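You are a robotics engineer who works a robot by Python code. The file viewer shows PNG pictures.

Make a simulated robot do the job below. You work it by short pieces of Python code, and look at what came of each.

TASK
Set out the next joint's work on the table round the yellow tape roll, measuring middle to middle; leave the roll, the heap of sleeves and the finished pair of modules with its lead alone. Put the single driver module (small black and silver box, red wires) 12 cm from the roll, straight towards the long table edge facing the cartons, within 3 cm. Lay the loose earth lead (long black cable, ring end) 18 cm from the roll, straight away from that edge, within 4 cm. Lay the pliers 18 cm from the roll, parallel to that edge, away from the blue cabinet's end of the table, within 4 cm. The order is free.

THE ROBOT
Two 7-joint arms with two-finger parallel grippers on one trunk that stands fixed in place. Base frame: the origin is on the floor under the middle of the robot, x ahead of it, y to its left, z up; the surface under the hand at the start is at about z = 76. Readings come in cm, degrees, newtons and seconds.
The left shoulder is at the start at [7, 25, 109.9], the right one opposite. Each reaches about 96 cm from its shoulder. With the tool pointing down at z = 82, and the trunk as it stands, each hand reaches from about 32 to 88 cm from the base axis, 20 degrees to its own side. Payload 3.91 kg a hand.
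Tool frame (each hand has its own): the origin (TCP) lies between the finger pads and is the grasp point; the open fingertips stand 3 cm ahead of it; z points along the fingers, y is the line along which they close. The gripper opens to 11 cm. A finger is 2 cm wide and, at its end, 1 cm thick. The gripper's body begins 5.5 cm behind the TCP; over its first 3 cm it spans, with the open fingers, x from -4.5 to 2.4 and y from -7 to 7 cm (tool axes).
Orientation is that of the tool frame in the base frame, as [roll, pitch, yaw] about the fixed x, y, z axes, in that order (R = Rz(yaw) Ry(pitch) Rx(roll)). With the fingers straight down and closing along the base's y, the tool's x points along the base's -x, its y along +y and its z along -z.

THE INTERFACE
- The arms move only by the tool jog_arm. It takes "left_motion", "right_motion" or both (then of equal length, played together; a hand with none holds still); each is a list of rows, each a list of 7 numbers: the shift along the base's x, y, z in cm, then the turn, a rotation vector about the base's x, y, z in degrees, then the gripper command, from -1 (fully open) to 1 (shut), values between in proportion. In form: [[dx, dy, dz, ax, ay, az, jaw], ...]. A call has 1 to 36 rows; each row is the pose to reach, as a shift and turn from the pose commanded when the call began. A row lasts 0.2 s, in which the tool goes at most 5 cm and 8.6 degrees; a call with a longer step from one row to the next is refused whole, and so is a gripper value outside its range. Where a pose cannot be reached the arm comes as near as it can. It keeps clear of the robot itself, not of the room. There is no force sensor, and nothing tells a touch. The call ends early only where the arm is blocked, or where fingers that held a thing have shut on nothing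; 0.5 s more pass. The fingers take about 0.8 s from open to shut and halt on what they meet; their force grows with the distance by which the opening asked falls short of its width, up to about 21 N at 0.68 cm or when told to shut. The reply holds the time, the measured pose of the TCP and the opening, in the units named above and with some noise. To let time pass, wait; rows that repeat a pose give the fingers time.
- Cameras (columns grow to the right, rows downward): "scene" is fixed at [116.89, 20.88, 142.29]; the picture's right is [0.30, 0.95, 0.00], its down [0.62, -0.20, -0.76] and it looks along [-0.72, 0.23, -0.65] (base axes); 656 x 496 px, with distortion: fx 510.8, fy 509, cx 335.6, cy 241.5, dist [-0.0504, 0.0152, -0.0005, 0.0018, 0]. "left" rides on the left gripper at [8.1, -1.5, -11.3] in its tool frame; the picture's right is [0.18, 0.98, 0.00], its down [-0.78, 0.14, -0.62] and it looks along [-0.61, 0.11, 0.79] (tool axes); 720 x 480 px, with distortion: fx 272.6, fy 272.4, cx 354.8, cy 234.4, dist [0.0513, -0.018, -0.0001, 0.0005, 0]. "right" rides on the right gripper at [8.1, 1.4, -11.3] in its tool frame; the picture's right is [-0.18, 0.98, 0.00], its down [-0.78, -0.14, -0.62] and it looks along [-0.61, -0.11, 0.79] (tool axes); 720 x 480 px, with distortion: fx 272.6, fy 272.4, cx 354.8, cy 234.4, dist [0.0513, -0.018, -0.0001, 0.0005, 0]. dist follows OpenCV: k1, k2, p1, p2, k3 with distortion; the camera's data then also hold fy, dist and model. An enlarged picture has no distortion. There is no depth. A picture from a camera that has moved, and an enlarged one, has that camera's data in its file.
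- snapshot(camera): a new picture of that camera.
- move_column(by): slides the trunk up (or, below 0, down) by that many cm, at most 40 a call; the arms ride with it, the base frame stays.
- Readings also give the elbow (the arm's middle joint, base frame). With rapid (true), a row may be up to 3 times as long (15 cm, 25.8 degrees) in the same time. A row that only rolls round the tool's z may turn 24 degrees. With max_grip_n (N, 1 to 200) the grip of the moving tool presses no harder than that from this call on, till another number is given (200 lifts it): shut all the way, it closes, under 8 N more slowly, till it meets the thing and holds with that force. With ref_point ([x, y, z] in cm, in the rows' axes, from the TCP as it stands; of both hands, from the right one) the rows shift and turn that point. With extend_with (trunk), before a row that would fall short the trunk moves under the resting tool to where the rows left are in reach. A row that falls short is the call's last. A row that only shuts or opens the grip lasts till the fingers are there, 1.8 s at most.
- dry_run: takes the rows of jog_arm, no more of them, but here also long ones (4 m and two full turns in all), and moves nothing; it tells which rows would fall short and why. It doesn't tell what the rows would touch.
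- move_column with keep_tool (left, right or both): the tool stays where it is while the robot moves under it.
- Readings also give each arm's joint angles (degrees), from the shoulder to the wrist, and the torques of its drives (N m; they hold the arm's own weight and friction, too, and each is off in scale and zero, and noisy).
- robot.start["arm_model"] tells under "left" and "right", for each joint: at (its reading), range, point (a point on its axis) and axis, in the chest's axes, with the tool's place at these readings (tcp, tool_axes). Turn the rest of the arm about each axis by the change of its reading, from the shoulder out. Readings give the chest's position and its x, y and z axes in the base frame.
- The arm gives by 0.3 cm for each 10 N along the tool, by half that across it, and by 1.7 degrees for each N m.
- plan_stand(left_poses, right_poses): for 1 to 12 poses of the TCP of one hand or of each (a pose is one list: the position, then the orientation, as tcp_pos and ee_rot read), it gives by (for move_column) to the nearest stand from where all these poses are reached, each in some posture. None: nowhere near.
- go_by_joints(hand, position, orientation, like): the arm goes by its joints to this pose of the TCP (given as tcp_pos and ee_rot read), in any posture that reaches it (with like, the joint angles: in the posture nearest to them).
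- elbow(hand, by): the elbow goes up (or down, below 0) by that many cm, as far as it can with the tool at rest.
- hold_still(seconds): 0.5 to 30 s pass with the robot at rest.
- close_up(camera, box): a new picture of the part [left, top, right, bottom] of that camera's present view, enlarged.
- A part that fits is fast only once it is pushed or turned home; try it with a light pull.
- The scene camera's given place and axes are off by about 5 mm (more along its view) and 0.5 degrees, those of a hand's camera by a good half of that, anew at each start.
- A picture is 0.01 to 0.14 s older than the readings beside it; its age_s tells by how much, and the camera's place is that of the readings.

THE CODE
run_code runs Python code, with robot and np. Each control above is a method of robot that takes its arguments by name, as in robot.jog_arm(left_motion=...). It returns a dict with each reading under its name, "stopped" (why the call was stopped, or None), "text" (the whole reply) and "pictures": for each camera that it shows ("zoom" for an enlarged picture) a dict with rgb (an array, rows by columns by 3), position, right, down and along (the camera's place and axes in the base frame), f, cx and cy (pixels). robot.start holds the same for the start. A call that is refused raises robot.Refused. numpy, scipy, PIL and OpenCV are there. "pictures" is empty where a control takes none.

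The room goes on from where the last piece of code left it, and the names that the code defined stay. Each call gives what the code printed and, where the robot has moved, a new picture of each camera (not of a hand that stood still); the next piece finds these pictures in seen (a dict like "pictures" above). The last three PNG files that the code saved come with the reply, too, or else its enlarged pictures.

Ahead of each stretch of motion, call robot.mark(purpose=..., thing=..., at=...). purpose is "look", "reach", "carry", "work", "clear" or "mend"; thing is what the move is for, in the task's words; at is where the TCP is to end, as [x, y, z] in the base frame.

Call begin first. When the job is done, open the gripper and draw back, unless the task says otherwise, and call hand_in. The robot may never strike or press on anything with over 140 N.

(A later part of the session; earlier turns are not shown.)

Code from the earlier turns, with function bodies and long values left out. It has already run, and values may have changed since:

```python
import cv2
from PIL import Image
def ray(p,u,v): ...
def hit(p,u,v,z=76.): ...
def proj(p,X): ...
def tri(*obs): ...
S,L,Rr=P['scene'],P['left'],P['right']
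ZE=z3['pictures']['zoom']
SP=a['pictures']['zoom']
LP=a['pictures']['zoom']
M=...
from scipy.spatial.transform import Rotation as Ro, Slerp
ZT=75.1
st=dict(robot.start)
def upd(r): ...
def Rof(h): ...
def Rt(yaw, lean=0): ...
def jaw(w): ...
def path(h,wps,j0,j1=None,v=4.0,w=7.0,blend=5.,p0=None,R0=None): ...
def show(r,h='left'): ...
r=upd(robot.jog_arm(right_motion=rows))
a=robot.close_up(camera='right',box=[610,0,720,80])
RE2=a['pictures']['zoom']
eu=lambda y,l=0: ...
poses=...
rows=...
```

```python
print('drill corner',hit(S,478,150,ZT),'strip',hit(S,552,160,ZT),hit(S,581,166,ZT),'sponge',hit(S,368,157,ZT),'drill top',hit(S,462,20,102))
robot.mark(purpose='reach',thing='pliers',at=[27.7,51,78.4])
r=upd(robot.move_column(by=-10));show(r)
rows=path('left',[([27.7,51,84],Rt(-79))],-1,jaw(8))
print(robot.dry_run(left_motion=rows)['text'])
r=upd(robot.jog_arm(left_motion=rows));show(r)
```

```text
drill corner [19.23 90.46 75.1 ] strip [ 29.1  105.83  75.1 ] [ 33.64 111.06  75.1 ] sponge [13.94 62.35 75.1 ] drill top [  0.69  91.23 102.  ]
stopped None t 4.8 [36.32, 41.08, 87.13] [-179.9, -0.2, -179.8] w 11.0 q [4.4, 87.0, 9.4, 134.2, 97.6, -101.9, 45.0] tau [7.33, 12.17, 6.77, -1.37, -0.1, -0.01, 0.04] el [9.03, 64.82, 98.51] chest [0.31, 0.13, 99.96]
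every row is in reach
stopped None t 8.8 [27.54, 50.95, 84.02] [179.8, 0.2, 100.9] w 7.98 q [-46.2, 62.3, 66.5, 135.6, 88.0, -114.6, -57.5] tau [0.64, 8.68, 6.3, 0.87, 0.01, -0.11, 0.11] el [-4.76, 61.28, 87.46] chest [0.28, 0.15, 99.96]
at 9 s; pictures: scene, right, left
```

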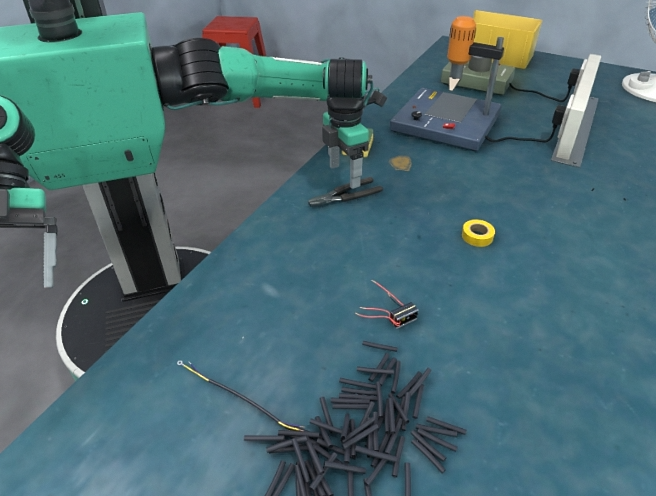

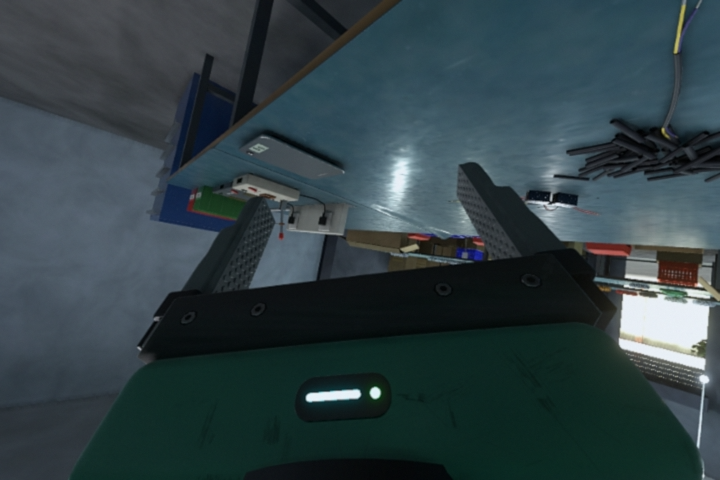

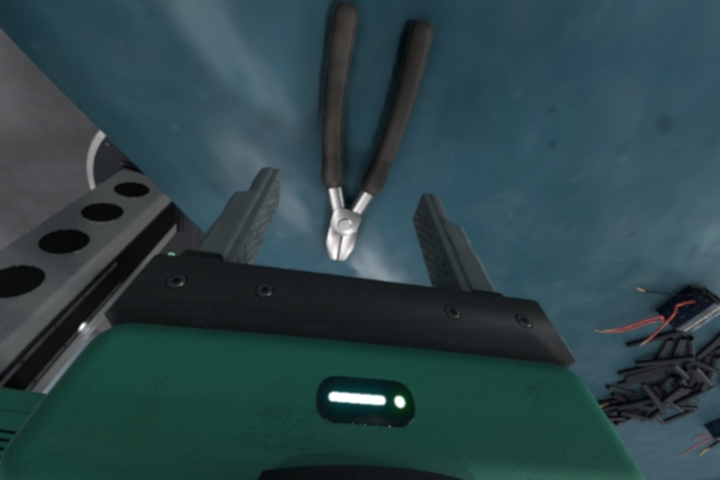

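```python
L1=seen['left'];R2=seen['right']
a=robot.close_up(camera='left',box=[280,160,430,270]);LP1=a['pictures']['zoom']
a=robot.close_up(camera='left',box=[580,260,720,360]);LM1=a['pictures']['zoom']
a=robot.close_up(camera='right',box=[600,0,720,160]);RE3=a['pictures']['zoom']
print(tri((L1,346,222),(LP,185,171)),tri((L1,346,222),(LP,185,171),(SP,182,253)))
print([hit(L1,*q,75.9) for q in[(338,260),(345,2),(421,21),(322,170),(388,175),(323,120),(410,120)]])
print(proj(L1,[27.7,51,75.9]))
```

```text
(array([28.58, 46.12, 76.94]), [0.01, 0.01]) (array([28.71, 46.31, 76.64]), [0.34, 0.19, 0.48])
[array([29.66, 40.86, 75.9 ]), array([23.87, 58.86, 75.9 ]), array([28.03, 59.63, 75.9 ]), array([25.47, 49.3 , 75.9 ]), array([30.32, 50.73, 75.9 ]), array([24.5 , 52.77, 75.9 ]), array([29.96, 54.88, 75.9 ])]
[[357.55 160.17]]
at 9 s; pictures: 052_zoom.png, 053_zoom.png, 054_zoom.png
```

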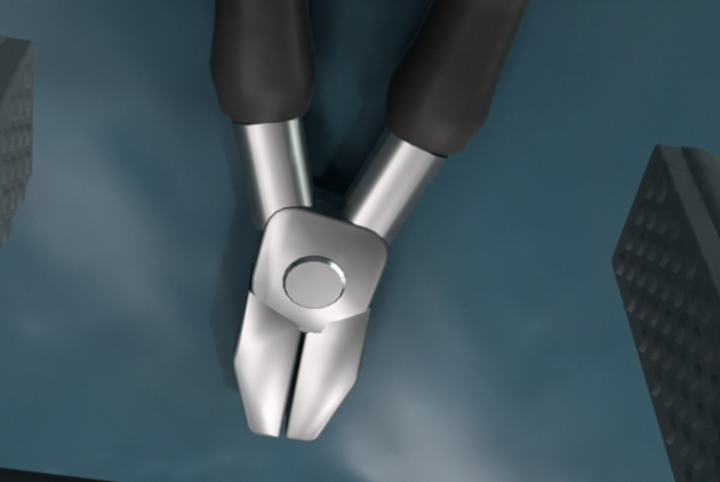

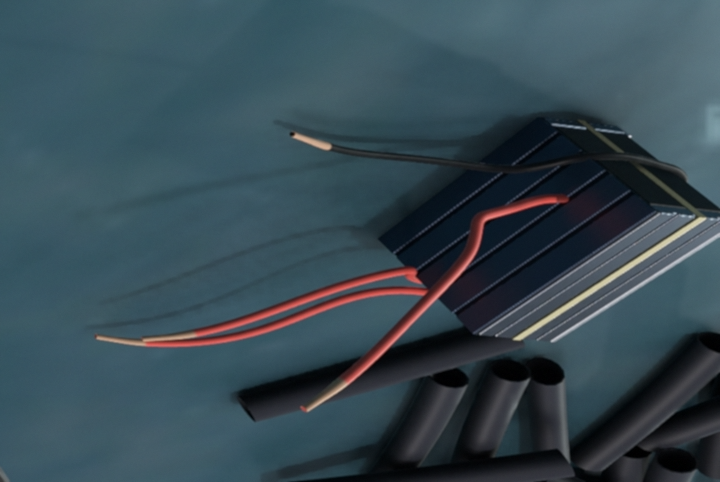

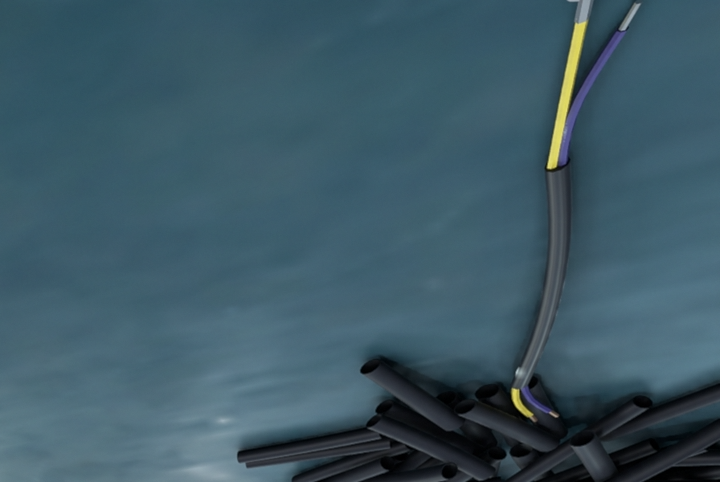

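```python
from scipy.optimize import least_squares
M['pivot'].append((LP1,314,284));M['ptip']=[(SP,85,283),(LP,47,174),(LP1,283,437)]
M['notch']=[(SP,153,263),(LP,142,172),(LP1,303,332)]
M['mod_t1'].append((LM1,96,338));M['mod_t2'].append((LM1,143,339));M['mod_t3'].append((LM1,303,409));M['mod_t4'].append((LM1,291,134))
M['mod_c1'].append((LM1,472,335));M['mod_c2'].append((LM1,655,210));M['mod_c4'].append((LM1,555,342))
M['bluetip'].append((RE3,638,4));M['sheath0'].append((RE3,557,168))
M['sheath1']=[(ZE,442,321),(RE2,378,307),(RE3,520,386)]
M['ytip']=[(ZE,536,356),(RE2,408,398),(RE3,535,420)]
M['btip']=[(ZE,540,341),(RE2,450,382),(RE3,558,415)]
def camname(p):
    pos=p['position']
    if abs(pos[2]-142.29)<.05: return 'scene'
    return p.get('cam') or ('right' if pos[1]<10.5 and pos[0]<52 else 'left')
def corr(p,x):
    i={'scene':0,'left':6,'right':12}[camname(p)]
    B=np.stack([p['right'],p['down'],p['along']],1);B2=B@Ro.from_rotvec(x[i+3:i+6],degrees=True).as_matrix()
    q=dict(p);q.update(cam=camname(p),position=p['position']+B@x[i:i+3],right=B2[:,0],down=B2[:,1],along=B2[:,2]);return q
KN={}
def ba():
    ks=list(M);X0=np.array([tri(*M[k])[0] for k in ks])
    sig=np.r_[.4,.4,.7,.4,.4,.4,[.22]*12]
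    def res(x):
        out=list(x[:18]/sig)
        for obs,X in [(M[k],X) for k,X in zip(ks,x[18:].reshape(-1,3))]+list(KN.values()):
            for p,u,v in obs:
                o,rr=ray(corr(p,x),u,v);d=X-o;dist=np.linalg.norm(d)
                s=.05 if camname(p)=='scene' else np.hypot(.07,dist*.002)
                out+=list(np.cross(d,rr)/s)
        return np.array(out)
    s=least_squares(res,np.r_[np.zeros(18),X0.ravel()],loss='soft_l1')
    print('cost',s.cost,s.x[:18].reshape(3,6))
    return s.x[:18],dict(zip(ks,s.x[18:].reshape(-1,3)))
cx_,PT=ba()
for k,v in PT.items():print(k,v)
```

```text
cost 5.131788411759053 [[-0.17 -0.25  1.05  0.43 -0.23 -0.06]
 [ 0.13  0.1  -0.07 -0.07  0.11  0.  ]
 [-0.28  0.04  0.03 -0.17 -0.19 -0.18]]
ring [62.78 12.17 76.28]
bluetip [63.06 13.56 76.29]
sheath0 [67.56 16.18 76.6 ]
mod_t1 [61.41 41.61 76.55]
mod_t2 [61.12 42.57 77.25]
mod_t3 [58.76 45.25 80.94]
mod_t4 [58.78 48.62 76.63]
mod_c1 [64.69 46.59 78.72]
mod_c2 [63.76 50.7  78.7 ]
mod_c3 [65.65 51.12 78.71]
mod_c4 [66.55 46.99 78.74]
pivot [28.62 46.19 77.62]
ptip [29.37 42.32 77.63]
roll [49.27 71.88 78.12]
notch [28.84 45.01 77.57]
sheath1 [77.61 24.72 76.9 ]
ytip [79.94 27.63 76.84]
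btip [79.41 27.93 76.82]
at 9 s; pictures: none, as the robot has not moved
```

```python
a=robot.close_up(camera='scene',box=[290,130,400,213]);SG=a['pictures']['zoom']
T=np.array(st['left_tcp_pos']);Rm=Rof('left').as_matrix();w=st['left_grip_width']
im=cv2.resize(SG['rgb'],None,fx=2,fy=2,interpolation=cv2.INTER_CUBIC)
for s_ in(-1,1):
    for x in(-1,0,1):
        X=T+Rm@[x,s_*w/2,3]
        for p,c in((SG,(255,0,0)),(corr(SG,cx_),(255,255,0))):
            u=proj(p,X)[0]*2;cv2.circle(im,(int(u[0]),int(u[1])),3,c,-1)
Image.fromarray(im).save('g.png')
```

```text
at 9 s; pictures: g.png
```

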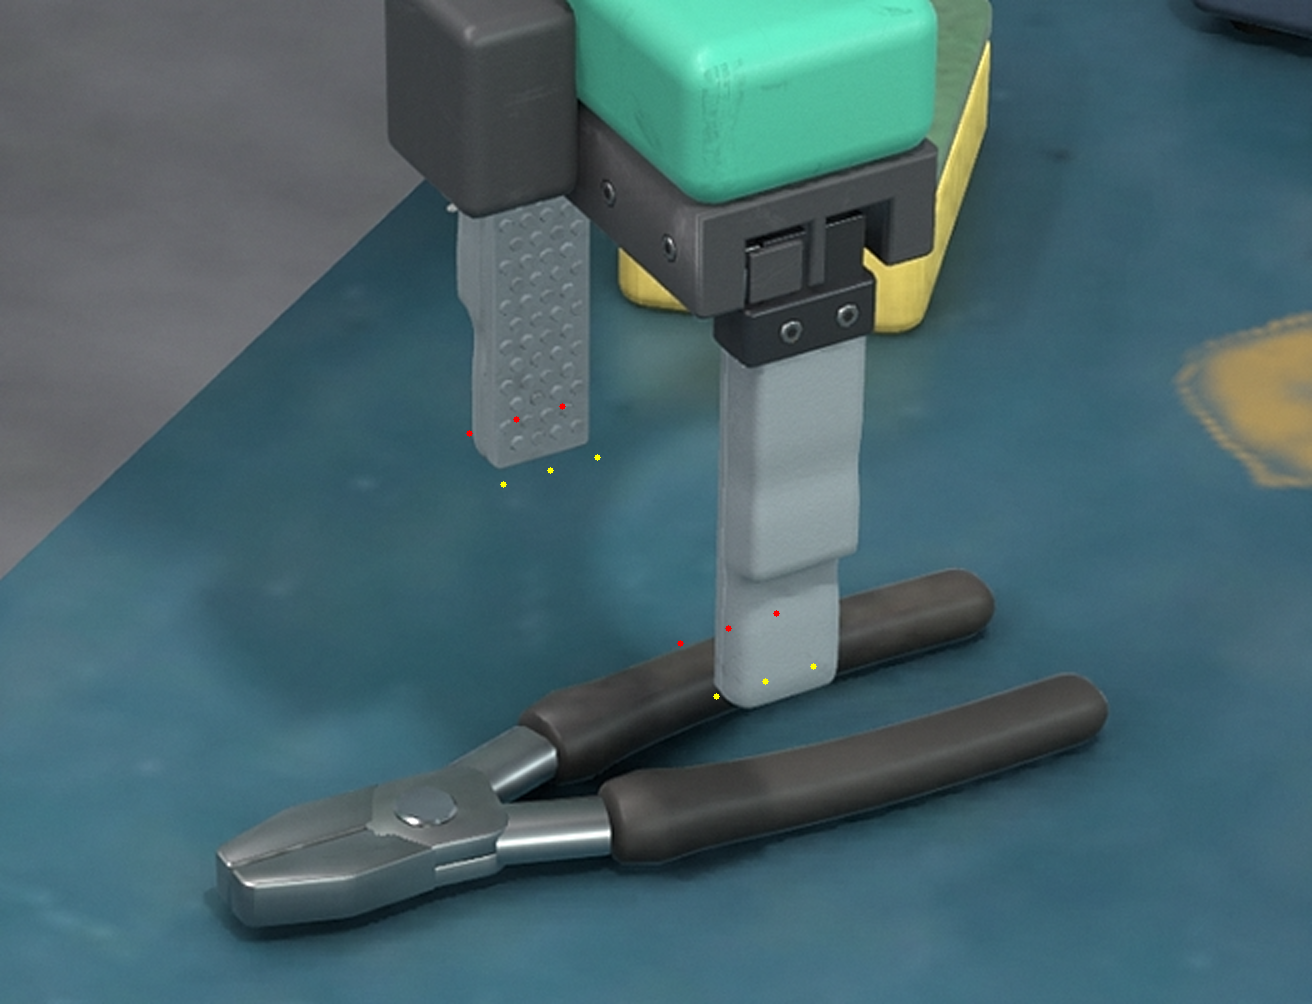

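```python
cands=[T+Rm@[0,s_*w/2,3] for s_ in(-1,1)]
KN['f1']=([(SG,544/2,459/2)],min(cands,key=lambda X:X[0]))
cx_,PT=ba()
for k,v in PT.items():print(k,v)
C=lambda p:corr(p,cx_)
ZT=76.0
E=np.array([hit(C(S),*q,ZT) for q in [(0,453),(85,374),(210,252),(350,122),(443,36)]]+[hit(C(Rr),*q,ZT) for q in [(362,0),(262,190)]]+[hit(C(L),*q,ZT) for q in [(228,0),(0,250)]])[:,:2]
e=np.linalg.svd(E-E.mean(0))[2][0]; e=e*np.sign(e[0]); n=np.array([-e[1],e[0]])
roll=PT['roll'][:2]
print('e',e*100,E@n);print('targets',roll+12*n,roll-18*n,roll-18*e)
print([hit(C(L1),*q,76.8) for q in[(338,260),(345,2),(421,21),(322,170),(388,175),(323,120),(410,120)]])
```

```text
cost 6.5564590159420835 [[-0.22 -0.39  0.98  0.26 -0.18  0.12]
 [ 0.18 -0.05  0.12 -0.11  0.12  0.02]
 [-0.27  0.03  0.05 -0.21 -0.27 -0.28]]
ring [62.8  12.09 76.25]
bluetip [63.09 13.49 76.27]
sheath0 [67.59 16.1  76.57]
mod_t1 [61.44 41.61 76.36]
mod_t2 [61.14 42.57 77.05]
mod_t3 [58.78 45.27 80.75]
mod_t4 [58.82 48.64 76.41]
mod_c1 [64.73 46.6  78.52]
mod_c2 [63.81 50.72 78.49]
mod_c3 [65.69 51.15 78.5 ]
mod_c4 [66.59 47.   78.54]
pivot [28.67 46.24 77.42]
ptip [29.4  42.38 77.43]
roll [49.33 71.99 77.83]
notch [28.88 45.07 77.37]
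sheath1 [77.67 24.63 76.86]
ytip [80.01 27.54 76.79]
btip [79.48 27.84 76.77]
e [ 70.41 -71.01] [40.91 41.23 40.71 41.   41.19 41.07 41.41 40.9  41.04]
targets [57.86 80.44] [36.55 59.32] [36.66 84.77]
[array([29.64, 41.79, 76.8 ]), array([24.12, 58.86, 76.8 ]), array([28.07, 59.59, 76.8 ]), array([25.65, 49.8 , 76.8 ]), array([30.25, 51.16, 76.8 ]), array([24.72, 53.09, 76.8 ]), array([29.9 , 55.09, 76.8 ])]
at 9 s; pictures: none, as the robot has not moved
```

```python
robot.mark(purpose='reach',thing='pliers',at=[27.8,50.7,79.35])
r=upd(robot.elbow(hand='left',by=14));show(r)
cmd={'p':np.array([27.7,51,84.])+np.array([-.1,-.03,0]),'R':Rt(-79)}
def go(wps,j0,j1=None,check=True,kw={},**k):
    rows=path('left',wps,j0,j1,**k)
    if check:
        t=robot.dry_run(left_motion=rows)['text']
        if 'every row is in reach' not in t: print(t); raise SystemExit('not in reach')
    r=upd(robot.jog_arm(left_motion=rows,**kw));print(len(rows),end=' ');show(r);return r
if st['left_elbow'][2]>94:
    go([([27.8,50.7,79.35],Rt(-79))],jaw(8),v=2.5)
    r=upd(robot.jog_arm(left_motion=[[0,0,0,0,0,0,1]]));show(r)
```

```text
stopped None t 10.2 [27.55, 50.94, 84.02] [179.9, 0.2, 100.9] w 7.98 q [-66.3, 65.1, 80.0, 135.6, 91.4, -104.9, -57.3] tau [-0.05, 4.99, 6.47, -0.09, -0.11, 0.03, 0.01] el [-6.34, 61.77, 93.56] chest [0.23, 0.11, 99.83]
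at 10 s; pictures: scene
```

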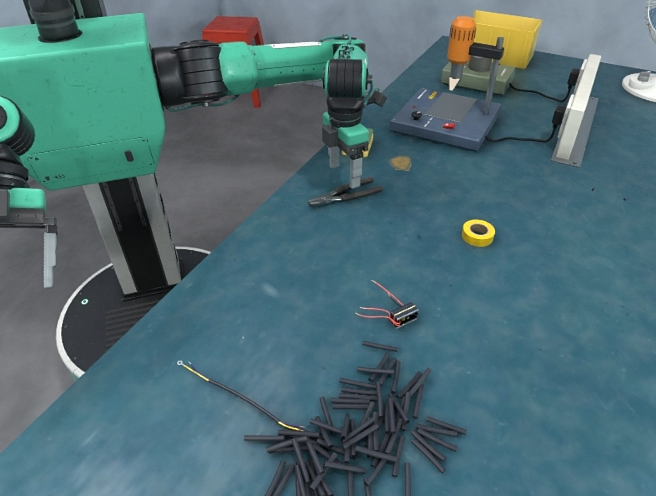

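```python
go([([27.8,50.7,79.35],Rt(-79))],jaw(8),v=2.5)
r=upd(robot.jog_arm(left_motion=[[0,0,0,0,0,0,1]]));show(r)
a=robot.close_up(camera='scene',box=[290,145,400,228]);SG2=a['pictures']['zoom']
```

```text
4 stopped None t 11.3 [27.9, 50.59, 79.34] [179.9, 0.2, 100.9] w 7.98 q [-55.3, 61.7, 63.8, 135.9, 82.4, -104.5, -58.8] tau [-0.96, 7.1, 7.12, 1.54, -0.06, 0.09, -0.04] el [-7.07, 61.1, 89.36] chest [0.32, -0.0, 99.97]
stopped None t 12.4 [27.89, 50.61, 79.35] [-179.8, 0.1, 101.1] w 4.86 q [-55.4, 61.9, 63.8, 135.7, 82.7, -104.6, -58.7] tau [-0.37, 7.99, 6.86, 1.94, -0.05, 0.47, 0.09] el [-6.56, 61.09, 89.72] chest [0.29, -0.0, 99.97]
at 12 s; pictures: scene, left, 061_zoom.png
```

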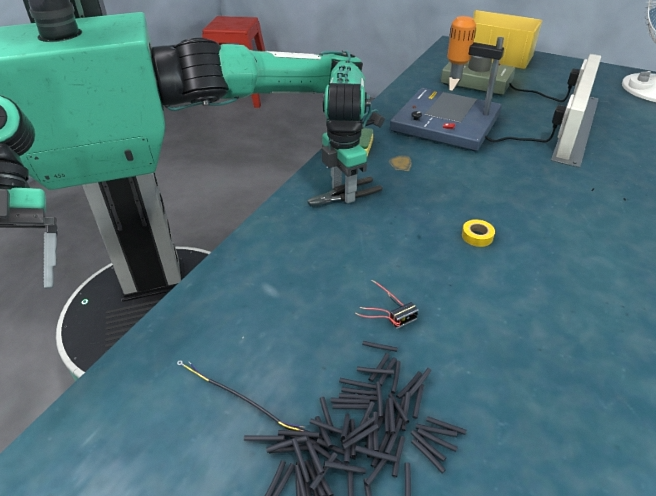

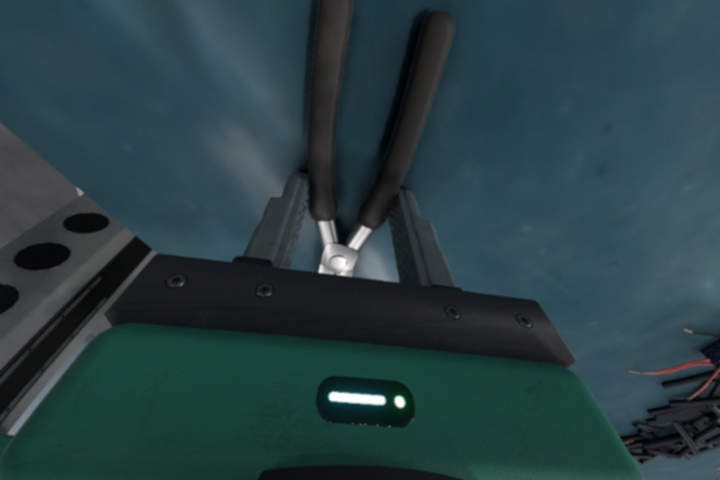

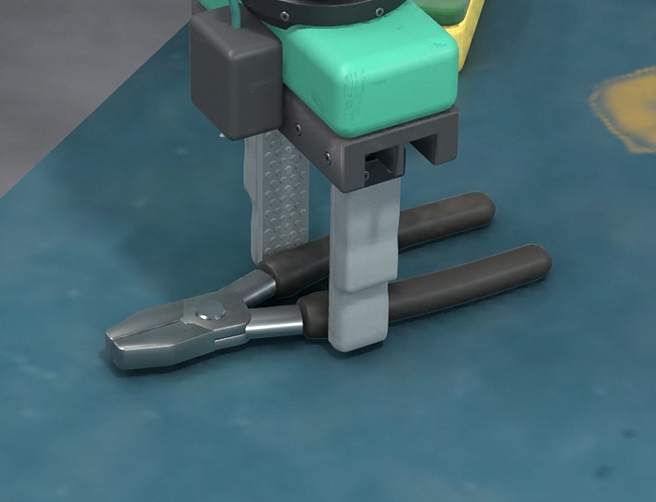

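```python
L2=seen['left']
AM=robot.start['arm_model']['left'];at=np.array(AM['at']);rng=np.array(AM['range'])
def fk(q,ch=None):
    ch=np.array(st['chest position']) if ch is None else ch
    R=np.eye(3);t=np.zeros(3);ps=[];ax=[]
    for i in range(7):
        p=np.array(AM['point'][i]);a=np.array(AM['axis'][i]);a/=np.linalg.norm(a)
        ps.append(R@p+t+ch);ax.append(R@a)
        Ri=Ro.from_rotvec(a*np.radians(q[i]-at[i])).as_matrix()
        t=t+R@(p-Ri@p);R=R@Ri
    return R@np.array(AM['tcp'])+t+ch,R@np.array(AM['tool_axes']).T,np.array(ps),np.array(ax)
def sim(q,rows,verbose=3):
    q=np.array(q,float);p0,R0,_,_=fk(q);prev=np.zeros(6);lo=999
    for k,row in enumerate(rows):
        for s in np.linspace(0,1,6)[1:]:
            x=prev+(np.array(row[:6])-prev)*s
            pt=p0+x[:3];Rt_=Ro.from_rotvec(x[3:],degrees=True).as_matrix()@R0
            for it in range(8):
                p,R,ps,ax=fk(q);J=np.vstack([np.cross(ax,p-ps).T/100,ax.T])
                er=np.r_[(pt-p)/100,Ro.from_matrix(Rt_@R.T).as_rotvec()]
                q=np.clip(q+np.degrees(J.T@np.linalg.solve(J@J.T+1e-5*np.eye(6),er)),rng[:,0],rng[:,1])
        prev=np.array(row[:6]);p,R,ps,ax=fk(q)
        if verbose and(k%verbose==0 or k==len(rows)-1):print(k,p,'el',ps[3],'q',np.round(q),'err',round(np.linalg.norm(pt-p),2))
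    return q
print('validate');sim([4.4,87,9.4,134.2,97.6,-101.9,45],path('left',[([27.7,51,84],Rt(-79))],-1,p0=[36.3,41,87.1],R0=Rt(0)),99)
tp=roll-18*e
rows=path('left',[([27.9,50.6,87],Rt(-79)),([*tp,87],Rt(-45)),([*tp,79.3],Rt(-45))],1,v=3.5)
print(robot.dry_run(left_motion=rows)['text'])
q=sim(st['left_joint angles'],rows)
print('to module');q=sim(q,path('left',[([*tp,89],Rt(-45)),([64,48.8,89],Rt(12.5,20)),([64.2,48.8,80],Rt(12.5,20))],1,p0=[*tp,79.3],R0=Rt(-45)))
print('to modT');q=sim(q,path('left',[([64,48.8,88],Rt(12.5,20)),([57.5,80,88],Rt(47,20)),([57.5,80,80],Rt(47,20))],1,p0=[64.2,48.8,80],R0=Rt(12.5,20)))
print('to lead');q=sim(q,path('left',[([57.5,80,90],Rt(47,20)),([72,20,90],Rt(42)),([72,20,79.2],Rt(42))],1,p0=[57.5,80,80],R0=Rt(47,20)))
```

```text
validate
0 [35.81 41.   87.41] el [ 9.14 64.56 95.92] q [   3.   83.   12.  134.   96. -106.   42.] err 0.0
13 [27.5  50.66 84.41] el [-4.44 61.15 87.74] q [ -46.   63.   66.  135.   88. -115.  -57.] err 0.01
every row is in reach
0 [27.6  50.32 81.08] el [-6.33 61.12 89.68] q [ -55.   62.   66.  136.   85. -106.  -58.] err 0.0
3 [28.82 55.04 87.36] el [-4.08 62.13 90.67] q [ -52.   66.   74.  127.   90. -115.  -59.] err 0.0
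6 [31.35 64.93 87.36] el [-2.77 62.77 91.87] q [ -52.   69.   74.  110.   84. -113.  -65.] err 0.0
9 [33.88 74.81 87.36] el [ 0.46 63.9  94.4 ] q [ -53.   75.   73.   91.   80. -109.  -70.] err 0.0
12 [36.26 84.07 85.43] el [ 5.21 64.74 97.95] q [ -54.   84.   67.   68.   81. -100.  -74.] err 0.0
15 [36.36 84.49 79.66] el [ 4.93 64.71 97.71] q [-57.  83.  61.  67.  85. -91. -74.] err 0.0
to module
0 [36.36 84.49 81.18] el [ 5.01 64.72 97.77] q [-57.  83.  63.  67.  84. -94. -74.] err 0.0
3 [38.95 81.08 89.33] el [ 6.39 64.81 98.84] q [ -52.   86.   69.   71.   83. -103.  -63.] err 0.0
6 [45.83 72.04 89.36] el [  8.07  64.82 100.01] q [-54.  89.  67.  83.  89. -96. -34.] err 0.0
9 [52.7  62.99 89.36] el [ 12.04  64.43 102.54] q [-56.  95.  64.  91.  92. -86.  -5.] err 0.0
12 [59.57 53.95 89.36] el [ 18.33  62.75 105.79] q [-60. 106.  63.  94.  90. -77.  23.] err 0.0
15 [63.85 48.51 83.66] el [ 23.46  60.7  106.47] q [-66. 114.  60.  94.  86. -66.  41.] err 0.05
17 [63.91 48.51 80.39] el [ 24.07  60.39 106.58] q [-66. 115.  55.  94.  85. -61.  42.] err 0.02
to modT
0 [63.87 48.51 81.88] el [ 23.8   60.45 106.95] q [-65. 115.  55.  94.  86. -63.  42.] err 0.0
3 [62.56 54.02 88.39] el [ 20.73  61.62 107.6 ] q [-58. 111.  57.  91.  88. -72.  39.] err 0.0
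6 [60.28 65.   88.39] el [ 17.73  62.89 106.02] q [-56. 105.  56.  82.  86. -74.  37.] err 0.0
9 [57.99 75.97 88.32] el [ 17.22  63.11 105.48] q [-57. 104.  55.  68.  87. -74.  34.] err 0.0
12 [57.21 79.71 81.45] el [ 18.09  63.04 104.06] q [-65. 105.  53.  62.  90. -65.  34.] err 0.0
13 [57.22 79.71 80.41] el [ 18.23  63.02 103.89] q [-66. 105.  53.  62.  91. -64.  35.] err 0.02
to lead
0 [57.22 79.71 81.99] el [ 18.04  63.04 104.21] q [-64. 105.  53.  62.  90. -66.  34.] err 0.0
3 [58.29 75.3  90.39] el [ 18.14  62.69 106.48] q [-56. 106.  55.  67.  88. -78.  38.] err 0.0
6 [61.07 63.77 90.41] el [ 20.8   61.48 108.12] q [-56. 111.  56.  77.  90. -82.  51.] err 0.0
9 [63.86 52.24 90.41] el [ 25.56  58.74 110.27] q [-59. 120.  57.  82.  96. -83.  63.] err 0.0
12 [66.65 40.71 90.41] el [ 31.39  54.14 112.06] q [-62. 130.  60.  82. 102. -83.  71.] err 0.0
15 [69.43 29.17 90.41] el [ 37.27  47.58 112.85] q [-66. 143.  63.  77. 108. -83.  77.] err 0.0
18 [72.11 26.46 90.21] el [ 38.79  45.09 113.34] q [-66. 147.  60.  72. 115. -78.  80.] err 7.71
21 [72.68 27.78 85.68] el [ 38.81  45.21 113.12] q [-66. 147.  53.  73. 117. -69.  80.] err 10.14
at 12 s; pictures: scene
```

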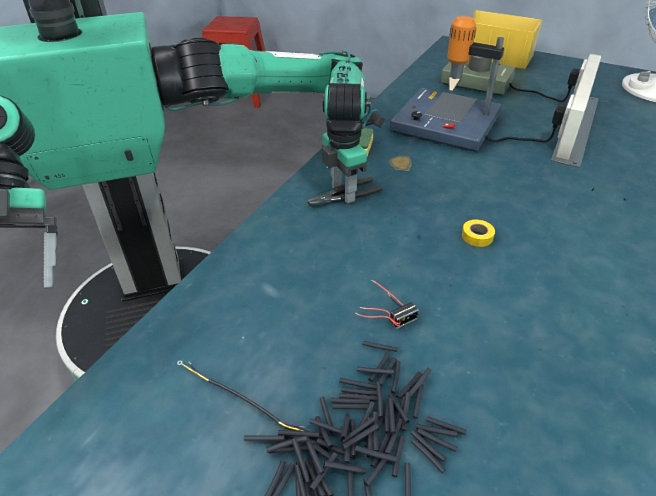

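```python
robot.mark(purpose='carry',thing='pliers',at=[*map(float,tp),79.35])
go([([27.9,50.6,86],Rt(-79)),([*tp,86],Rt(-45)),([*tp,79.35],Rt(-45))],1,v=3.5)
a=robot.close_up(camera='scene',box=[420,150,560,256]);SG3=a['pictures']['zoom']
```

```text
16 stopped stopped in row 7 (left hand): the held thing left the tool; the commanded pose is now the measured one t 14.1 [31.42, 64.41, 86.05] [179.9, 0.0, 114.6] w 0.02 q [-51.4, 67.8, 72.9, 112.0, 83.8, -112.5, -64.6] tau [1.13, 9.6, 8.51, 1.93, -0.06, 0.05, -0.01] el [-3.17, 62.68, 91.14] chest [0.33, 0.17, 99.97]
at 14 s; pictures: scene, left, 067_zoom.png
```

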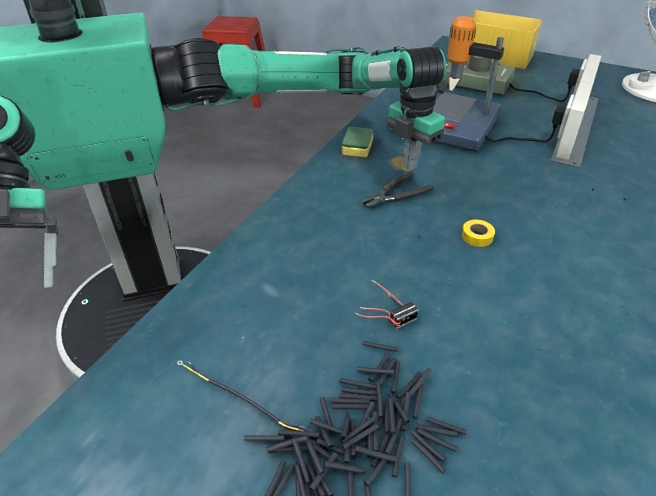

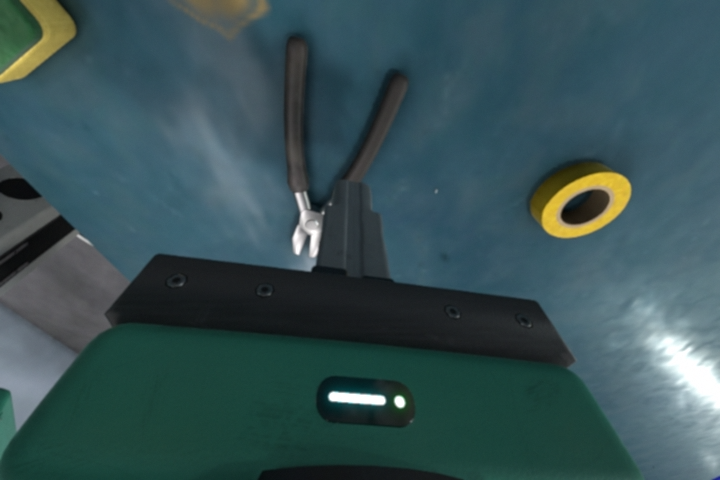

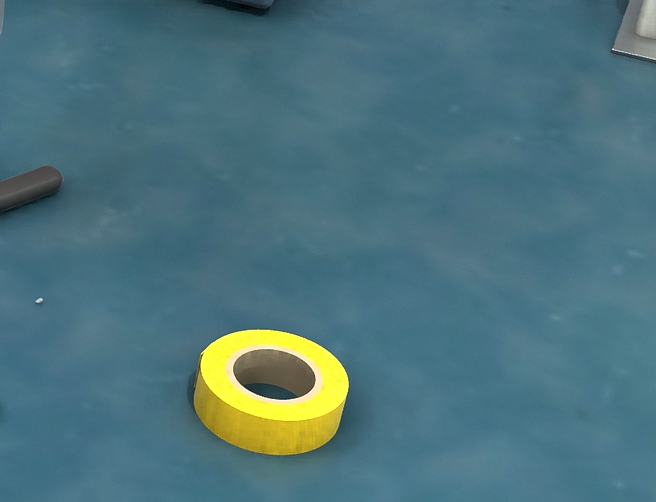

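```python
L3=seen['left']
a=robot.close_up(camera='left',box=[220,20,490,270]);LP3=a['pictures']['zoom']
a=robot.close_up(camera='scene',box=[345,140,455,223]);SP3=a['pictures']['zoom']
a=robot.close_up(camera='left',box=[420,130,645,280]);LR3=a['pictures']['zoom']
```

```text
at 14 s; pictures: 069_zoom.png, 070_zoom.png, 071_zoom.png
```

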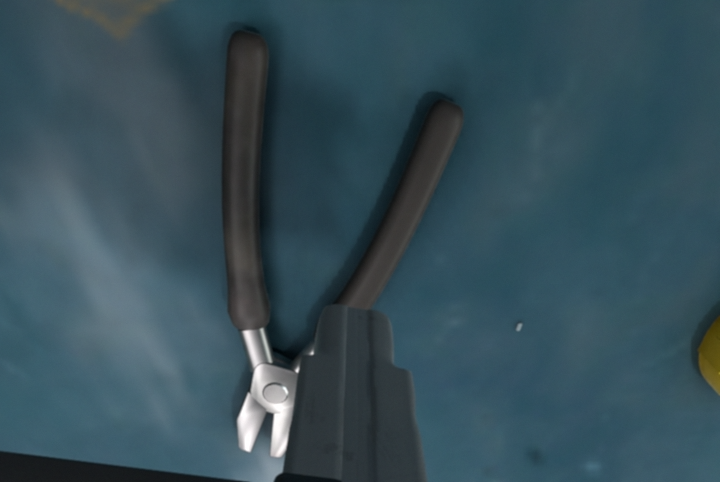

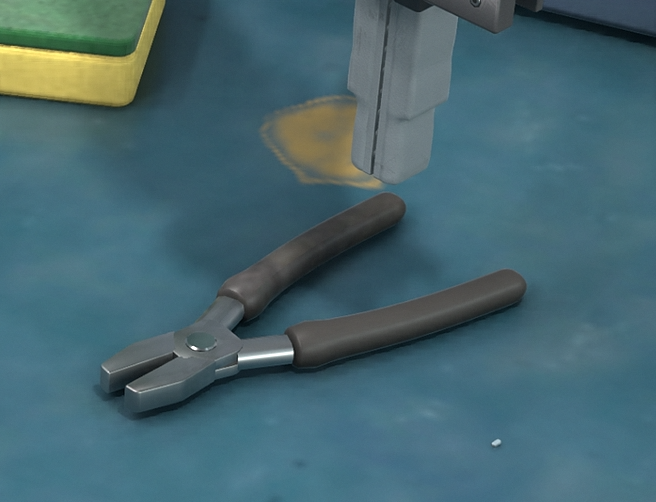

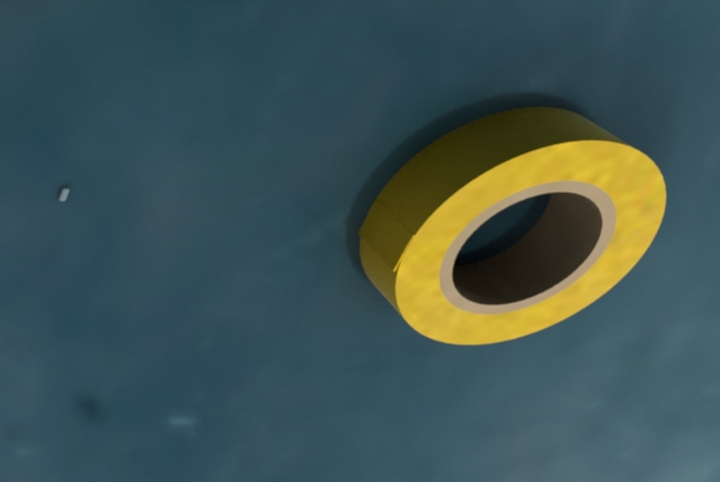

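```python
M['speck']=[(SP3,496,442),(LR3,64,194),(L,541.3,176)]
M['spot']=[(SP,599,374),(L1,663,123),(L2,606,129)][:0] or M['speck']
del M['spot']
M['pivot3']=[(SP3,201,341),(LP3,276,393)]
M['roll'].append((LR3,527.5,248))
M['pivot'].append((L2,338,262))
cx_,PT=ba()
for k in('speck','pivot','pivot3','roll','ring','mod_c1'):print(k,PT[k])
def ortho(p,c,z,half=12,s=35):
    g=np.arange(-half*s,half*s)/s
    X,Y=np.meshgrid(c[0]+g,c[1]-g)
    uv=proj(C(p),np.stack([X.ravel(),Y.ravel(),np.full(X.size,z)],1)).astype(np.float32).reshape(*X.shape,2)
    im=cv2.remap(p['rgb'],uv[...,0],uv[...,1],cv2.INTER_CUBIC);im=np.clip(im*1.4,0,255).astype(np.uint8)
    for x in range(int(c[0]-half),int(c[0]+half)+1):
        for y in range(int(c[1]-half),int(c[1]+half)+1):
            u=(int((x-c[0]+half)*s),int((c[1]-y+half)*s));cv2.circle(im,u,1,(255,255,0),-1)
            if x%4==0 and y%4==0:cv2.putText(im,f'{x},{y}',u,0,.4,(255,255,0))
    return im
Image.fromarray(ortho(LP3,(30,62),76.7)).save('o1.png');Image.fromarray(ortho(SP3,(30,62),76.7)).save('o2.png');Image.fromarray(ortho(L2,(28,51),76.7)).save('o3.png')
```

```text
cost 9.38912451513749 [[-0.24 -0.4   0.95  0.25 -0.17  0.12]
 [ 0.21 -0.08  0.1  -0.14  0.05  0.03]
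 [-0.28  0.03  0.05 -0.21 -0.27 -0.29]]
speck [39.45 65.81 76.09]
pivot [28.59 46.25 77.37]
pivot3 [32.06 57.34 77.36]
roll [49.37 71.97 77.86]
ring [62.79 12.08 76.24]
mod_c1 [64.72 46.6  78.5 ]
at 14 s; pictures: o1.png, o2.png, o3.png
```

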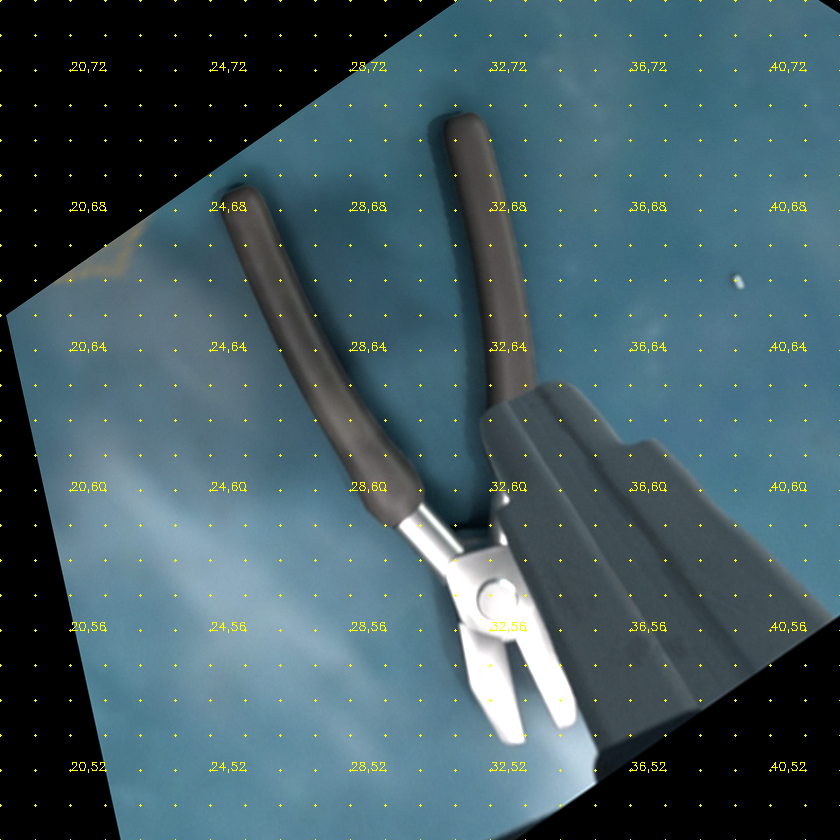

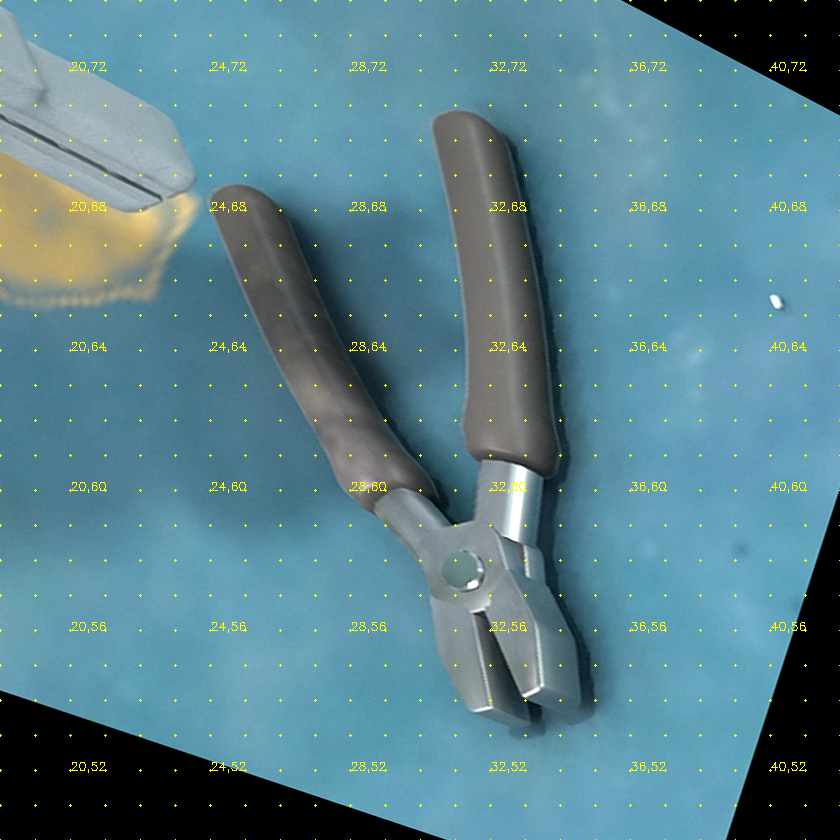

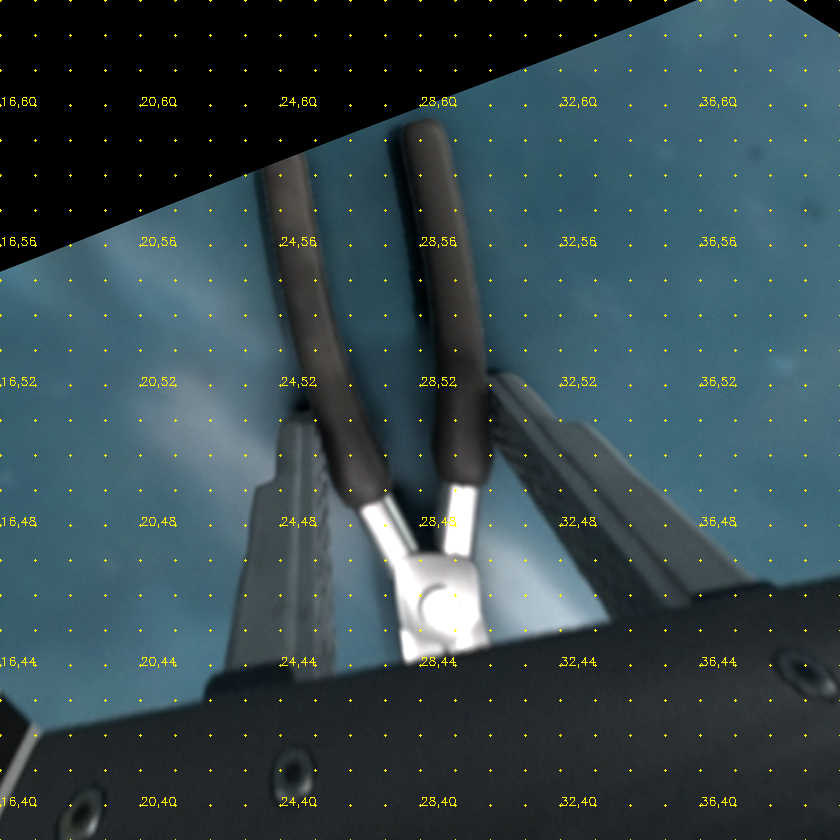

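```python
def ortho2(p,c,ang,z,x0,x1,hw,s=60):
    a=np.array([np.cos(np.radians(ang)),np.sin(np.radians(ang))]);b=np.array([-a[1],a[0]])
    U,V=np.meshgrid(np.arange(x0*s,x1*s)/s,-np.arange(-hw*s,hw*s)/s)
    XY=np.array(c)[:2]+U[...,None]*a+V[...,None]*b
    uv=proj(C(p),np.c_[XY.reshape(-1,2),np.full(U.size,z)]).astype(np.float32).reshape(*U.shape,2)
    im=cv2.remap(p['rgb'],uv[...,0],uv[...,1],cv2.INTER_CUBIC);im=np.clip(im*1.6,0,255).astype(np.uint8)
    for x in range(x0,x1):
        for y in range(-hw,hw+1):
            u=(int((x-x0)*s),int((hw-y)*s));cv2.circle(im,u,2 if y==0 else 1,(255,255,0),-1)
            if y==0:cv2.putText(im,str(x),u,0,.4,(255,255,0))
    return im
Image.fromarray(np.vstack([ortho2(LP,PT['pivot'],101,76.8,-5,14,4),ortho2(L1,PT['pivot'],101,76.8,-5,14,4)])).save('o1.png')
Image.fromarray(np.vstack([ortho2(LP3,PT['pivot3'],108.5,76.8,-5,14,5),ortho2(SP3,PT['pivot3'],108.5,76.8,-5,14,5)])).save('o2.png')
```

```text
at 14 s; pictures: o1.png, o2.png
```

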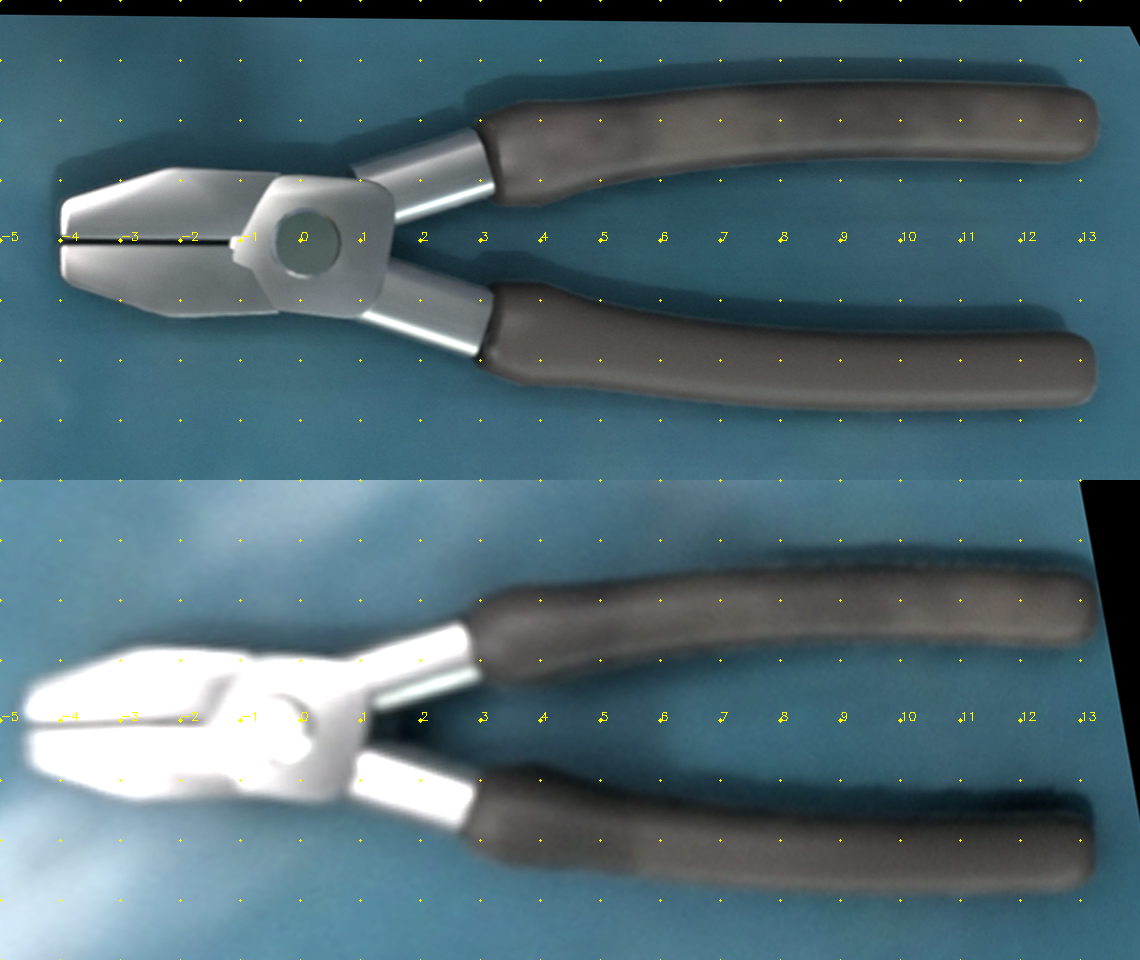

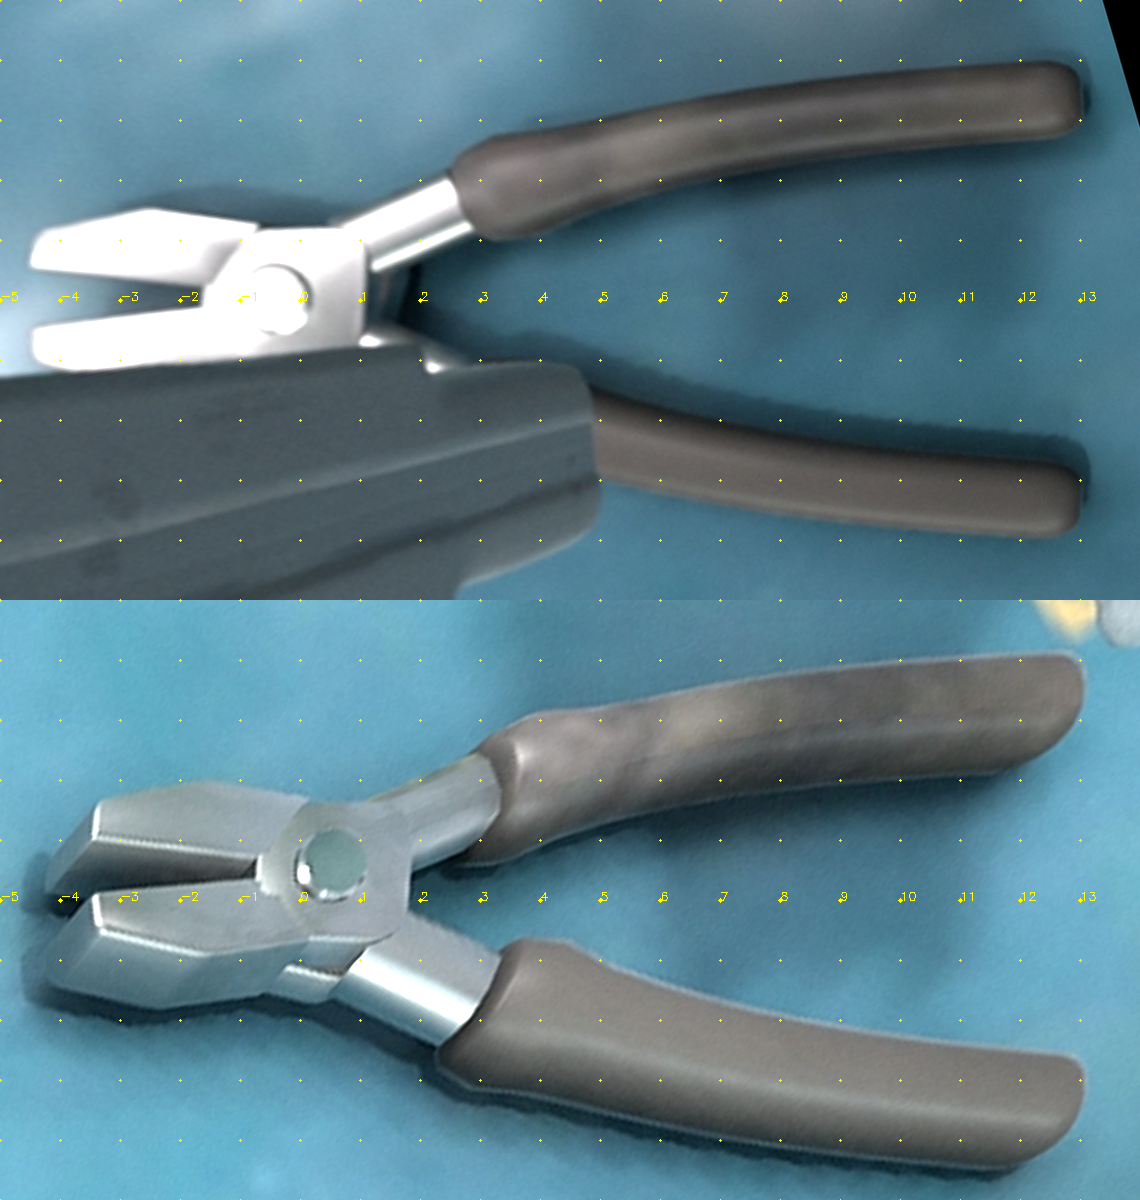

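```python
g=np.array([30.97,60.68,79.12])
robot.mark(purpose='mend',thing='pliers',at=list(map(float,g)))
go([([g[0],g[1],84],Rt(-71.5)),(g,Rt(-71.5))],jaw(7.5),v=2.0,blend=2)
r=upd(robot.jog_arm(left_motion=[[0,0,0,0,0,0,1]]));show(r)
L4=robot.snapshot(camera='left')['pictures']['left']
a=robot.close_up(camera='scene',box=[345,140,455,223]);SG4=a['pictures']['zoom']
Image.fromarray(L4['rgb']).save('l4.png');Image.fromarray(SG4['rgb']).save('s4.png')
if 4.1<st['left_grip_width']<5.0:
    robot.mark(purpose='carry',thing='pliers',at=[*map(float,tp+.8*e),79.15])
    go([(g+[0,0,2],Rt(-71.5))],1,v=1.0)
    a=robot.close_up(camera='scene',box=[345,140,455,223]);SG5=a['pictures']['zoom'];Image.fromarray(SG5['rgb']).save('s5.png')
```

```text
7 stopped None t 15.8 [30.89, 60.62, 79.21] [-179.9, -0.2, 108.4] w 7.51 q [-53.8, 64.1, 64.5, 118.8, 80.2, -103.8, -66.5] tau [0.59, 8.42, 7.79, 2.8, -0.14, 0.06, 0.01] el [-5.39, 61.8, 89.95] chest [0.3, 0.12, 99.98]
stopped None t 17.3 [30.94, 60.63, 79.18] [180.0, 0.4, 108.3] w 4.81 q [-53.6, 64.0, 64.4, 118.6, 80.5, -103.7, -66.7] tau [1.31, 8.97, 8.71, 2.2, -0.08, 0.0, 0.05] el [-5.33, 61.89, 89.78] chest [0.31, 0.14, 99.97]
4 stopped None t 18.7 [31.2, 60.63, 81.2] [179.7, -0.3, 108.7] w 4.81 q [-52.7, 64.9, 66.6, 118.9, 81.4, -106.7, -65.6] tau [2.03, 9.12, 8.48, 2.14, -0.07, 0.07, 0.02] el [-4.73, 62.08, 89.78] chest [0.31, 0.14, 99.97]
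at 19 s; pictures: scene, left, l4.png, s4.png, s5.png
```

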